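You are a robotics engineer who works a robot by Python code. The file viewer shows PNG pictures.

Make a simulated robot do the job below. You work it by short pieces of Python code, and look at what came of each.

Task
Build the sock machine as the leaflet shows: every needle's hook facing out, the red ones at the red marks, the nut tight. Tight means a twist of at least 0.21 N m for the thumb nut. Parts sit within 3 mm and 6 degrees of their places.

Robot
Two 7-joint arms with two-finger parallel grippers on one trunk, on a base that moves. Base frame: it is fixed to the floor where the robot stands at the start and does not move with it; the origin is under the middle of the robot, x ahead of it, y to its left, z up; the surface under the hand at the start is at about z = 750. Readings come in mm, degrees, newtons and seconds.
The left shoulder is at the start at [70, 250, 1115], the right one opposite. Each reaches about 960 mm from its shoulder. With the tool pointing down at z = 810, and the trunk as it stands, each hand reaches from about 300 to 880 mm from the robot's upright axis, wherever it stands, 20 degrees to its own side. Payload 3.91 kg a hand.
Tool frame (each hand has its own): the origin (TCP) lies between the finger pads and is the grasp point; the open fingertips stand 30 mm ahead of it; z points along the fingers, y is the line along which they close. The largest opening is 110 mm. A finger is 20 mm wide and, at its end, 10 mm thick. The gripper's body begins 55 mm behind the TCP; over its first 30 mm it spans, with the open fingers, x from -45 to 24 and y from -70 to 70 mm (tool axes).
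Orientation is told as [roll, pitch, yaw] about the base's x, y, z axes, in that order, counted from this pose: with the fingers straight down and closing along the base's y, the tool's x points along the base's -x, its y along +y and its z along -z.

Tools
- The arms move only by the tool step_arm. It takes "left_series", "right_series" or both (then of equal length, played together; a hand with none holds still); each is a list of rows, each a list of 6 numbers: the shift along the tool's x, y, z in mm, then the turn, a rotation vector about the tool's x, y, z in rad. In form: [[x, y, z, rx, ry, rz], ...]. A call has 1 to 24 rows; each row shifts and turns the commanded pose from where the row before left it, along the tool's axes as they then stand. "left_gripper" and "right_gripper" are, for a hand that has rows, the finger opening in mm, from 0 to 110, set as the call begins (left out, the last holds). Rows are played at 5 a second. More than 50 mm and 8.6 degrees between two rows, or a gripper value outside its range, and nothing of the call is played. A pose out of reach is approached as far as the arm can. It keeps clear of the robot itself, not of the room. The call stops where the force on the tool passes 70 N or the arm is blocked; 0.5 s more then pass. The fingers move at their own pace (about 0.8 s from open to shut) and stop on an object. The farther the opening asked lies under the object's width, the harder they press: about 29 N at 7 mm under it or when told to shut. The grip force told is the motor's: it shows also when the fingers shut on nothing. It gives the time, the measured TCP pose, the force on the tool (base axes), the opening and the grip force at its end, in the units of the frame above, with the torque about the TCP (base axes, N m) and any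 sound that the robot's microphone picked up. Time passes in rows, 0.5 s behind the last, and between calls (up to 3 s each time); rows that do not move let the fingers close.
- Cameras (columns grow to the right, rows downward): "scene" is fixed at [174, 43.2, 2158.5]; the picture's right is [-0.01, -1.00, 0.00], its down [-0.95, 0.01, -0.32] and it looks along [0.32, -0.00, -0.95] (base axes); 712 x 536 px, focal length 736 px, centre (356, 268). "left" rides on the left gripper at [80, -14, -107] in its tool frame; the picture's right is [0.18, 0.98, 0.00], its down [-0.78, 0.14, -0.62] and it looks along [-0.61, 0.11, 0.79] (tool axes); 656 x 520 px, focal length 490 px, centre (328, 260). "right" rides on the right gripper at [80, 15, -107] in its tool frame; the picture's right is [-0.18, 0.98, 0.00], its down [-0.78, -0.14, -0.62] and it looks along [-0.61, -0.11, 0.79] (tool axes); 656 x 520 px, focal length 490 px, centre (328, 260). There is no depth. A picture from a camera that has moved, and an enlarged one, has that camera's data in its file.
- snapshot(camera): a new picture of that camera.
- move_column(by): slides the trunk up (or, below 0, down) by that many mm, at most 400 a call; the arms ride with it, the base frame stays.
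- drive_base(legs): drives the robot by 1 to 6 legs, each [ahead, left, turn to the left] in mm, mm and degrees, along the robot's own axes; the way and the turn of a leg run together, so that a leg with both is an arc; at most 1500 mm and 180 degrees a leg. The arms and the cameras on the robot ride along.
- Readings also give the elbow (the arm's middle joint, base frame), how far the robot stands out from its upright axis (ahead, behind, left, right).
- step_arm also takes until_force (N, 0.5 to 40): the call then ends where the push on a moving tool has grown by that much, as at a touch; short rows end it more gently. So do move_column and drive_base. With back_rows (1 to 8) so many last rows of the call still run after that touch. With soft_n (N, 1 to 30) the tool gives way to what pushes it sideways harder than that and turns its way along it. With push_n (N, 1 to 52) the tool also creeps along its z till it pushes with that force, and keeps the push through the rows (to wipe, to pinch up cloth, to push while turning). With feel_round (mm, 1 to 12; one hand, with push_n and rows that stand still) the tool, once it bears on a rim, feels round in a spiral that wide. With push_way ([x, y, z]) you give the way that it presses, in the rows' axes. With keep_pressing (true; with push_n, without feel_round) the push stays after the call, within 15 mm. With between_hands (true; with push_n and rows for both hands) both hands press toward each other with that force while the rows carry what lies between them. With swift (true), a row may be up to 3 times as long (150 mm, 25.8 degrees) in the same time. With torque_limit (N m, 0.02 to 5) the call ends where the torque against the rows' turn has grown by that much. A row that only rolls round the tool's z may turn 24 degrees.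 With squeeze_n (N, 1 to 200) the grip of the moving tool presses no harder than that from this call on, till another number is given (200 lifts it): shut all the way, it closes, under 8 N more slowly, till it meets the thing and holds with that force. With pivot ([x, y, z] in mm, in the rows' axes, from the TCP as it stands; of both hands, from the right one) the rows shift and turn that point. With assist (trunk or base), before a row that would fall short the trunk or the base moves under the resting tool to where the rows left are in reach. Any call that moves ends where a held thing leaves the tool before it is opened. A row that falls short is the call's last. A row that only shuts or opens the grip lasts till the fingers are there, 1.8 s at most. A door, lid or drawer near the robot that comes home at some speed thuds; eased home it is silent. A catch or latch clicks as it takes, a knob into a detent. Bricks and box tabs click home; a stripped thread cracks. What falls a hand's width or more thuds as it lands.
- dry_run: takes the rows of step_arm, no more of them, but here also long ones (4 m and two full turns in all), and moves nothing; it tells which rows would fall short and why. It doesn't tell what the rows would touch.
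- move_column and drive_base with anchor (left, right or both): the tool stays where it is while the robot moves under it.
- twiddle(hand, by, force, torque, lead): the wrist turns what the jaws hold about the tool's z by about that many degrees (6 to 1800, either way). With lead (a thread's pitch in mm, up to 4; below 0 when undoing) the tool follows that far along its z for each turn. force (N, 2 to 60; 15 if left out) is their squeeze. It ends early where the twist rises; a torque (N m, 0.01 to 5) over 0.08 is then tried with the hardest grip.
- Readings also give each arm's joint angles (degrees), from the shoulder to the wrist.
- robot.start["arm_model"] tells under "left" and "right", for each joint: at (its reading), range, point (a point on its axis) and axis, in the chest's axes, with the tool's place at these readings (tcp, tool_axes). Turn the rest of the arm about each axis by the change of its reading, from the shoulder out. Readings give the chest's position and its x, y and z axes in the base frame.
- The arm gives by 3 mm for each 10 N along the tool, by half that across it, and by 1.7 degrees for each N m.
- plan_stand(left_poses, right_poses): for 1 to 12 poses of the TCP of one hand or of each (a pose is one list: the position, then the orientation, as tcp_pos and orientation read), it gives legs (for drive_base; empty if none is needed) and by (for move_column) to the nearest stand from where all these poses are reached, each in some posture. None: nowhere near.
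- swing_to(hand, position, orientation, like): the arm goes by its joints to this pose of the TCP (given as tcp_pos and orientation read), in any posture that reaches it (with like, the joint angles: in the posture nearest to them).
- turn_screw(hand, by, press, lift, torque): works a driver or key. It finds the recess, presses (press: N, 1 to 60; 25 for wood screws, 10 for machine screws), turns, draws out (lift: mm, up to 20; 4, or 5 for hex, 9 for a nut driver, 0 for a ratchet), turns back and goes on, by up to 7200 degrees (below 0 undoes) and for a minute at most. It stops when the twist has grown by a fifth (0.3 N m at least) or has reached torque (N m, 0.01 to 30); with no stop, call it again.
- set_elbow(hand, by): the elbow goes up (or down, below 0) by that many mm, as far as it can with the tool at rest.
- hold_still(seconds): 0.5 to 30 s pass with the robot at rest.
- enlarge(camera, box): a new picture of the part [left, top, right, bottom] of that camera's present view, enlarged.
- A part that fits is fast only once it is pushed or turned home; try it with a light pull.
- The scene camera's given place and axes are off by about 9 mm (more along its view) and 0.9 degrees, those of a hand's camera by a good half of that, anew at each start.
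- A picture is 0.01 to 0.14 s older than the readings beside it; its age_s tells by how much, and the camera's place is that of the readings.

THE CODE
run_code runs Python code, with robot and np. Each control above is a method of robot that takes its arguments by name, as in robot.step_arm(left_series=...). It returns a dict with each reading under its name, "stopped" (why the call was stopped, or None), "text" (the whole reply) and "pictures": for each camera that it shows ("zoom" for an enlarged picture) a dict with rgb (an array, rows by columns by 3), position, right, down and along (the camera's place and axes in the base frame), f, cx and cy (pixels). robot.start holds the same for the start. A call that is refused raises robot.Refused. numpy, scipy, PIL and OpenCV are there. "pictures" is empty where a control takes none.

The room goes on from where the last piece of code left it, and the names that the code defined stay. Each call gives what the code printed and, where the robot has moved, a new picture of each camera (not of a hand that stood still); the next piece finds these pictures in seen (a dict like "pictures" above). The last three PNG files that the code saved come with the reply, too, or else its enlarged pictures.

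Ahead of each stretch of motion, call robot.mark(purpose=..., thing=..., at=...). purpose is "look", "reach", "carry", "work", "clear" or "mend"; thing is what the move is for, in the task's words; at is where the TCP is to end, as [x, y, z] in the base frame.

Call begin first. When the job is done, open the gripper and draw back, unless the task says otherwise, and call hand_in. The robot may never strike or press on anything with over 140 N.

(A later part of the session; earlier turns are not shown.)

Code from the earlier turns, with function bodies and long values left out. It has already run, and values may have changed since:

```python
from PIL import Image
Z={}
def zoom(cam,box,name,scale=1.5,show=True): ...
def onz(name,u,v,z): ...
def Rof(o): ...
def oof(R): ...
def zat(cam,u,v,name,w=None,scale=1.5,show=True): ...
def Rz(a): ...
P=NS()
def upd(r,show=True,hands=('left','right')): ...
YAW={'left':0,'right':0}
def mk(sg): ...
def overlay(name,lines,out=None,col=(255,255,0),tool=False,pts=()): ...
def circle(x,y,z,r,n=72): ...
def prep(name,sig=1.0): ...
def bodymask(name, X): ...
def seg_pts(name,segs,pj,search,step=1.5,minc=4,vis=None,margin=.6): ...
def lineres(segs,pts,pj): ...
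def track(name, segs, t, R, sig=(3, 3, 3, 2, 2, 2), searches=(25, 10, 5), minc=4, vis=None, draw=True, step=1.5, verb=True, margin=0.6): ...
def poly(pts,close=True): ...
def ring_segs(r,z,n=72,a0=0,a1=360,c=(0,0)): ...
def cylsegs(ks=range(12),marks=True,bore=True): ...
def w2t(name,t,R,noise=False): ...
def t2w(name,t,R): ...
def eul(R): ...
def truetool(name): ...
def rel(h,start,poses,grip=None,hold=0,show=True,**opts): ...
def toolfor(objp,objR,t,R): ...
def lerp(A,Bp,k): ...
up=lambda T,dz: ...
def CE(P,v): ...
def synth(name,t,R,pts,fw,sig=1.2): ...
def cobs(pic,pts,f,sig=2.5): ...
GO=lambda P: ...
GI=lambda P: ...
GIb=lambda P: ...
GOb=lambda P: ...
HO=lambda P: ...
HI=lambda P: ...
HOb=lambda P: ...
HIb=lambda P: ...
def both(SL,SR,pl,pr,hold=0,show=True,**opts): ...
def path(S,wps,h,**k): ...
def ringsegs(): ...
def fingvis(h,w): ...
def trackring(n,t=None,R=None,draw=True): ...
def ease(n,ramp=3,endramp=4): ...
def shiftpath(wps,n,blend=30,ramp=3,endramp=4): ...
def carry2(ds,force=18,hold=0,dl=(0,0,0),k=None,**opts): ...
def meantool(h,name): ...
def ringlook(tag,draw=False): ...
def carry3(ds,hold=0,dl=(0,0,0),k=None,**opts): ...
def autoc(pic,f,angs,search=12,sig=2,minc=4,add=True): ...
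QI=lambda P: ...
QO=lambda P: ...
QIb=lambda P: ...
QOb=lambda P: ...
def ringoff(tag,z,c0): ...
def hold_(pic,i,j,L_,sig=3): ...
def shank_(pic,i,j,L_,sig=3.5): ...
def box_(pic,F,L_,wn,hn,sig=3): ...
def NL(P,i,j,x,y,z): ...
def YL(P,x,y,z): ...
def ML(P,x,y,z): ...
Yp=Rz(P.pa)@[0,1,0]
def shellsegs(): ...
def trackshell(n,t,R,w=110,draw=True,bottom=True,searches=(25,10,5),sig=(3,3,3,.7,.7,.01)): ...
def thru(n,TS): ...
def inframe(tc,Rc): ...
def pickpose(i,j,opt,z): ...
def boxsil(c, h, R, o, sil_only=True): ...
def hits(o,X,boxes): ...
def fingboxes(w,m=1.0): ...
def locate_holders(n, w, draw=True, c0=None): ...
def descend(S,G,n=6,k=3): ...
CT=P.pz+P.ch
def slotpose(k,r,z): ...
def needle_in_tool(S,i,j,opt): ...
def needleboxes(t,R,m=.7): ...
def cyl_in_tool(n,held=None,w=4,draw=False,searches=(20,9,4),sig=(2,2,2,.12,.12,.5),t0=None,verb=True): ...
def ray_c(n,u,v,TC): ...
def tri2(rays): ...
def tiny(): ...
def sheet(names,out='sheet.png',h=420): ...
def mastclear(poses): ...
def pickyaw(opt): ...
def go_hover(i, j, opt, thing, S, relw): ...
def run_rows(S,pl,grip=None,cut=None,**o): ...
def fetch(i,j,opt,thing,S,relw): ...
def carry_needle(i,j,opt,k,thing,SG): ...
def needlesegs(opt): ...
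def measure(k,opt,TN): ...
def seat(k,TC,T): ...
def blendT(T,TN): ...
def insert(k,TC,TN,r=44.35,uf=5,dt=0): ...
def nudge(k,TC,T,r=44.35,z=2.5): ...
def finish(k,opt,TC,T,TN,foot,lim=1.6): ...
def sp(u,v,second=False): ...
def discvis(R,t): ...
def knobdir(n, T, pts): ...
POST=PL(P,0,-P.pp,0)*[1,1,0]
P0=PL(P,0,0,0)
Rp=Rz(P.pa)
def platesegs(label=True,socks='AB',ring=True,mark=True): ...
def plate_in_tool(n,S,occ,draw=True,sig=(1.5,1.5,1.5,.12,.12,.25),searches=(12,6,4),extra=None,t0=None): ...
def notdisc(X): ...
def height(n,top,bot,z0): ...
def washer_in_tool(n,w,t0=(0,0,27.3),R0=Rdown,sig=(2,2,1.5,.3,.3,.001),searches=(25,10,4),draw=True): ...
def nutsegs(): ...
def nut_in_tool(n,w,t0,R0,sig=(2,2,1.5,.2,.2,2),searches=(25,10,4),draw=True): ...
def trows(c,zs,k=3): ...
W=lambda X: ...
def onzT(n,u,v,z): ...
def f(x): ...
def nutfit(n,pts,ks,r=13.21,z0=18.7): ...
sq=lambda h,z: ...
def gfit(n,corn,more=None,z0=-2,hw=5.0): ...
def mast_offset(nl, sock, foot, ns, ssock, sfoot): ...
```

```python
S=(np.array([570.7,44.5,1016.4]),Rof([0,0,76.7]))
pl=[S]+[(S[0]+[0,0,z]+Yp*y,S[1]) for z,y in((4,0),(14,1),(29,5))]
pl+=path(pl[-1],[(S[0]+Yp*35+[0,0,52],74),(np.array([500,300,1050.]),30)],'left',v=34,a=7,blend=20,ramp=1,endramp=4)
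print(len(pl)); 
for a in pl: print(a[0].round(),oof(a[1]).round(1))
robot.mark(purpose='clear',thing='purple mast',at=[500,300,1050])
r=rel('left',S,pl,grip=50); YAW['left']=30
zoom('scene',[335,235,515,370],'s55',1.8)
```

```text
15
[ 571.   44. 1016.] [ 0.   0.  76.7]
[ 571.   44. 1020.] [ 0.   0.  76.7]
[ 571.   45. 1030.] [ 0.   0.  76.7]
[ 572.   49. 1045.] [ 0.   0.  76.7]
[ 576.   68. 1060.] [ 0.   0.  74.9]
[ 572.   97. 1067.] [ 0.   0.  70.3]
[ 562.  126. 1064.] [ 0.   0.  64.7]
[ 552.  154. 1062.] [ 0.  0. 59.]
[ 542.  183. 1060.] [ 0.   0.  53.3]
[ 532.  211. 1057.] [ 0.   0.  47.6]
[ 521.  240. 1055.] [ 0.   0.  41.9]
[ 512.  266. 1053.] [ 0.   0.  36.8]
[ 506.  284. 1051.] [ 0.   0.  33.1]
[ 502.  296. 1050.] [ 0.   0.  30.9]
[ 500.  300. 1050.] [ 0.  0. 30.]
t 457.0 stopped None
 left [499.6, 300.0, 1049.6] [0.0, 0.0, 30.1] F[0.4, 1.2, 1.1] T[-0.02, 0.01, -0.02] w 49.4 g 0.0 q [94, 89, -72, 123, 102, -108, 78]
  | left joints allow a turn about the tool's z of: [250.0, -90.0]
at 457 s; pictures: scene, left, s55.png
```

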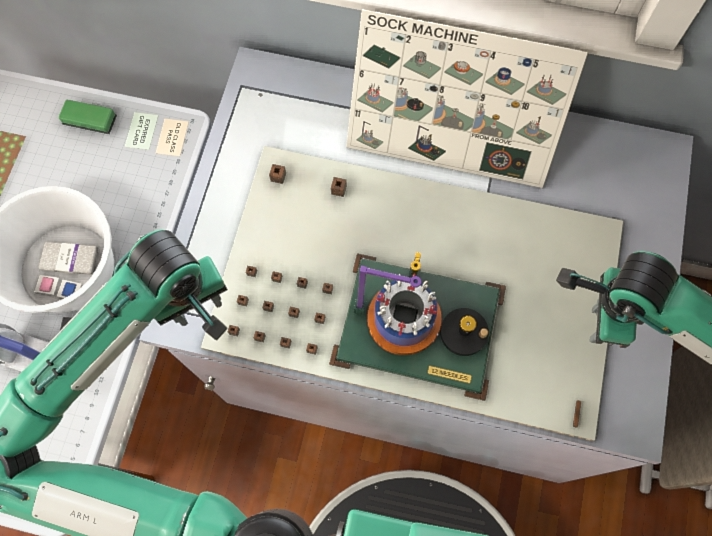

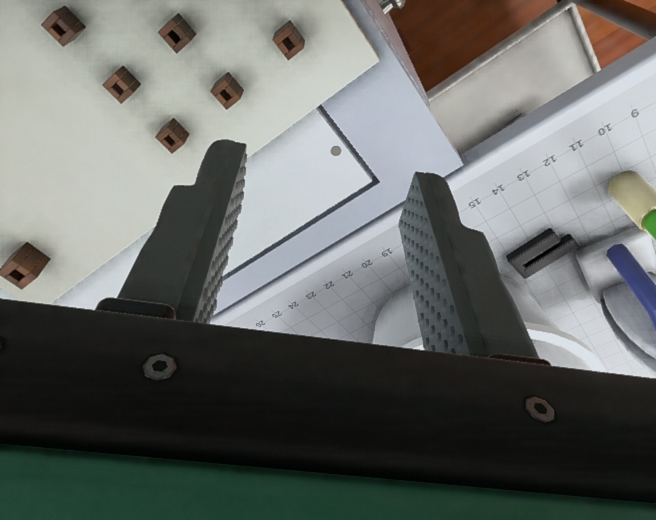

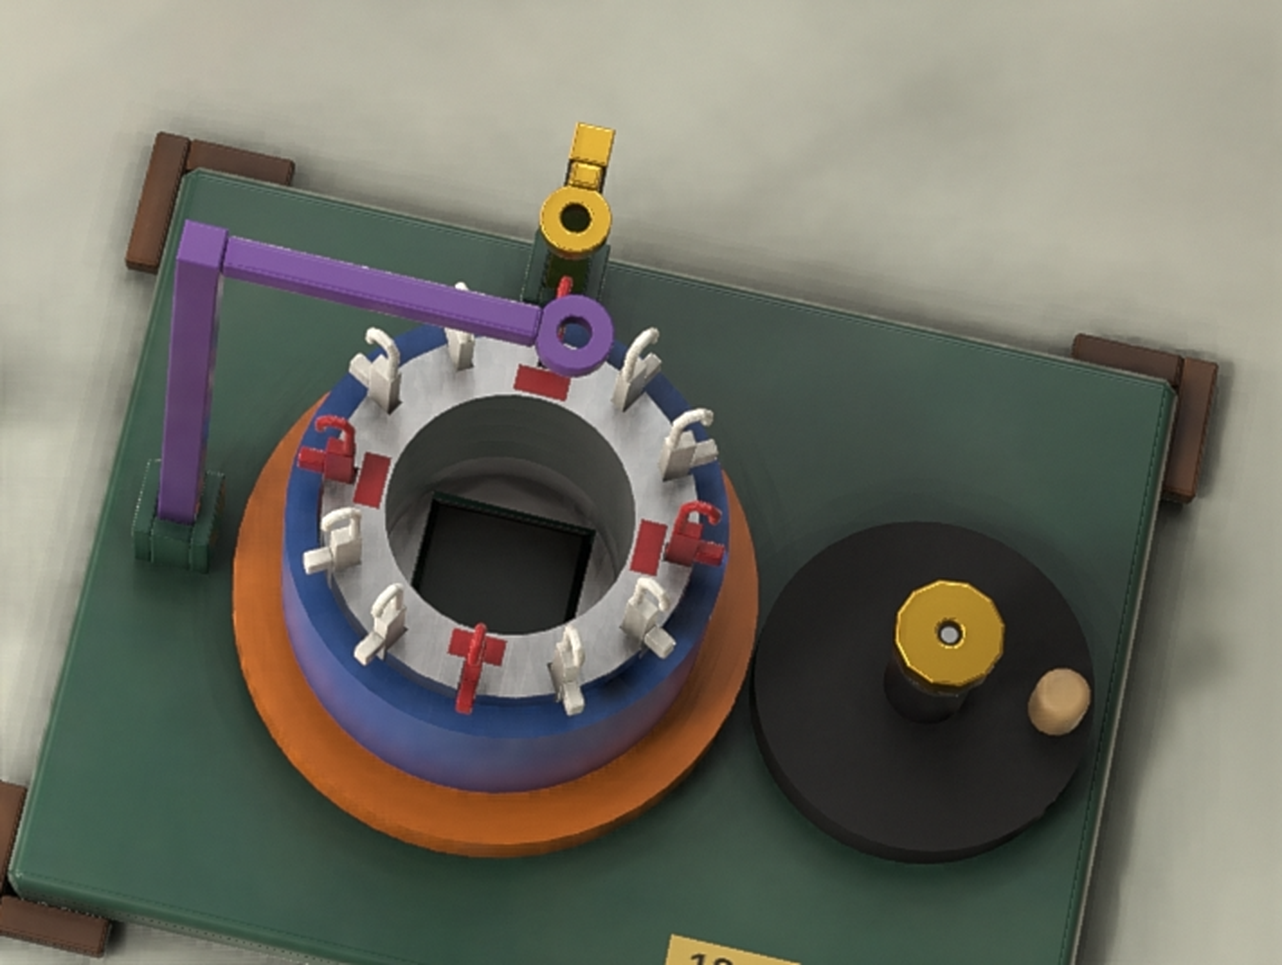

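```python
zoom('scene',[355,262,460,345],'s56',2.0,show=False)
L=[]
for k in range(12):
    Rk=Rz(-14.4+30*k); t=np.array([P.ex,P.ey,CT])+Rk@[44.2,0,-54]
    L.append(np.array([t+Rk@v for v in[(3.5,-1.65,64.3),(10.2,-1.65,64.3),(10.2,1.65,64.3),(3.5,1.65,64.3)]]))
    L.append(np.array([t+Rk@v for v in[(-3.5,-1.9,77.5),(3.5,-1.9,77.5),(3.5,1.9,77.5),(-3.5,1.9,77.5),(-3.5,-1.9,77.5)]]))
overlay('s56',L,col=(0,255,0))
zoom('scene',[432,295,512,365],'s57',1.4,show=False)
wc=POST+[0,0,P.pz]
def kn(a): c=wc+Rz(P.pa+a)@[34.2,0,0]; return [circle(c[0],c[1],P.pz+14.9,7.05),circle(c[0],c[1],P.pz+36,7.05)]
overlay('s57',[circle(wc[0],wc[1],P.pz+14.88,45.1),circle(wc[0],wc[1],P.pz+67,14)]+kn(-90),col=(0,255,0))
print('mast top',Rp.T@(onz('s55',202,245,1017.8)-P0),'eye',Rp.T@(onz('s55',575,331,1016)-P0))
print('guide top',Rp.T@(onz('s55',593,144,908.6)-P0),'eye',Rp.T@(onz('s55',576,218,906.8)-P0))
Image.fromarray(np.hstack([Z['S0']['rgb'],seen['scene']['rgb']])).save('cmp.png')
```

```text
mast top [  1.11  80.67 237.18] eye [  0.93  -6.47 235.38]
guide top [ 86.76  -0.4  127.98] eye [ 67.07  -0.29 126.18]
at 457 s; pictures: s56.png, s57.png, cmp.png
```

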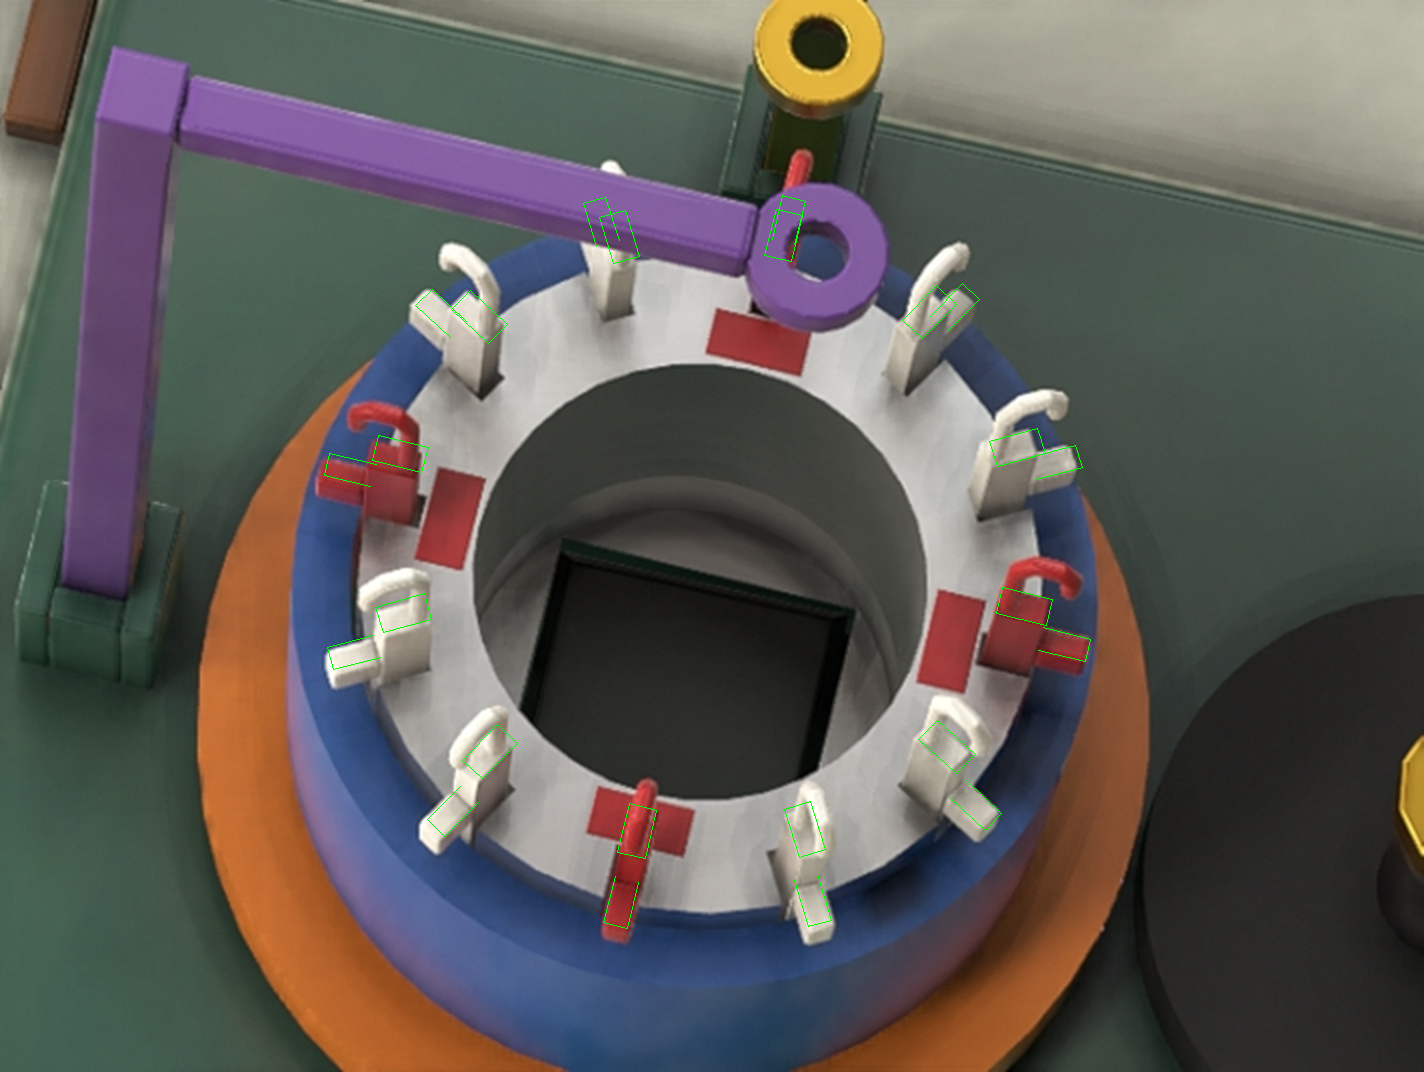

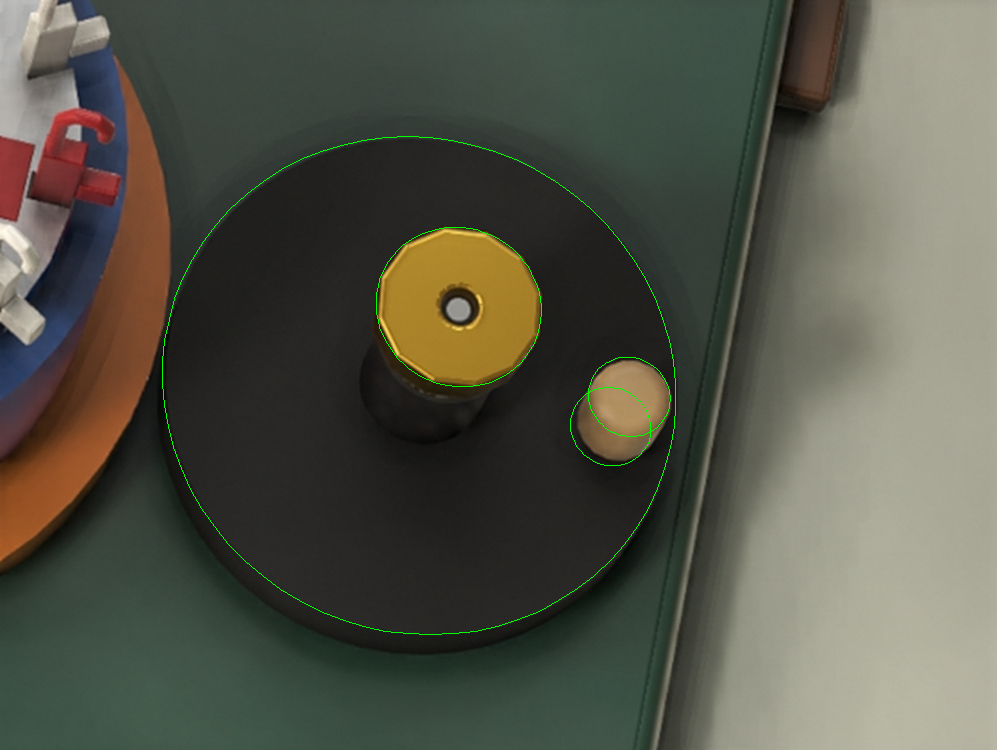

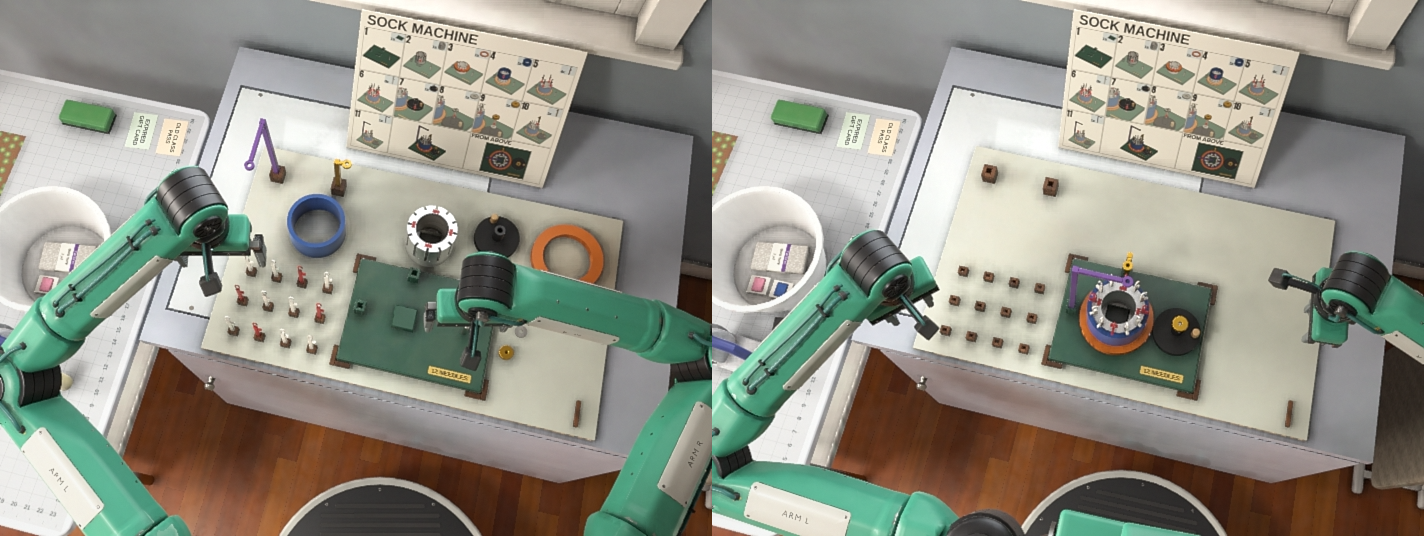

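Request:
hand_in()

```text
Handed in.
```

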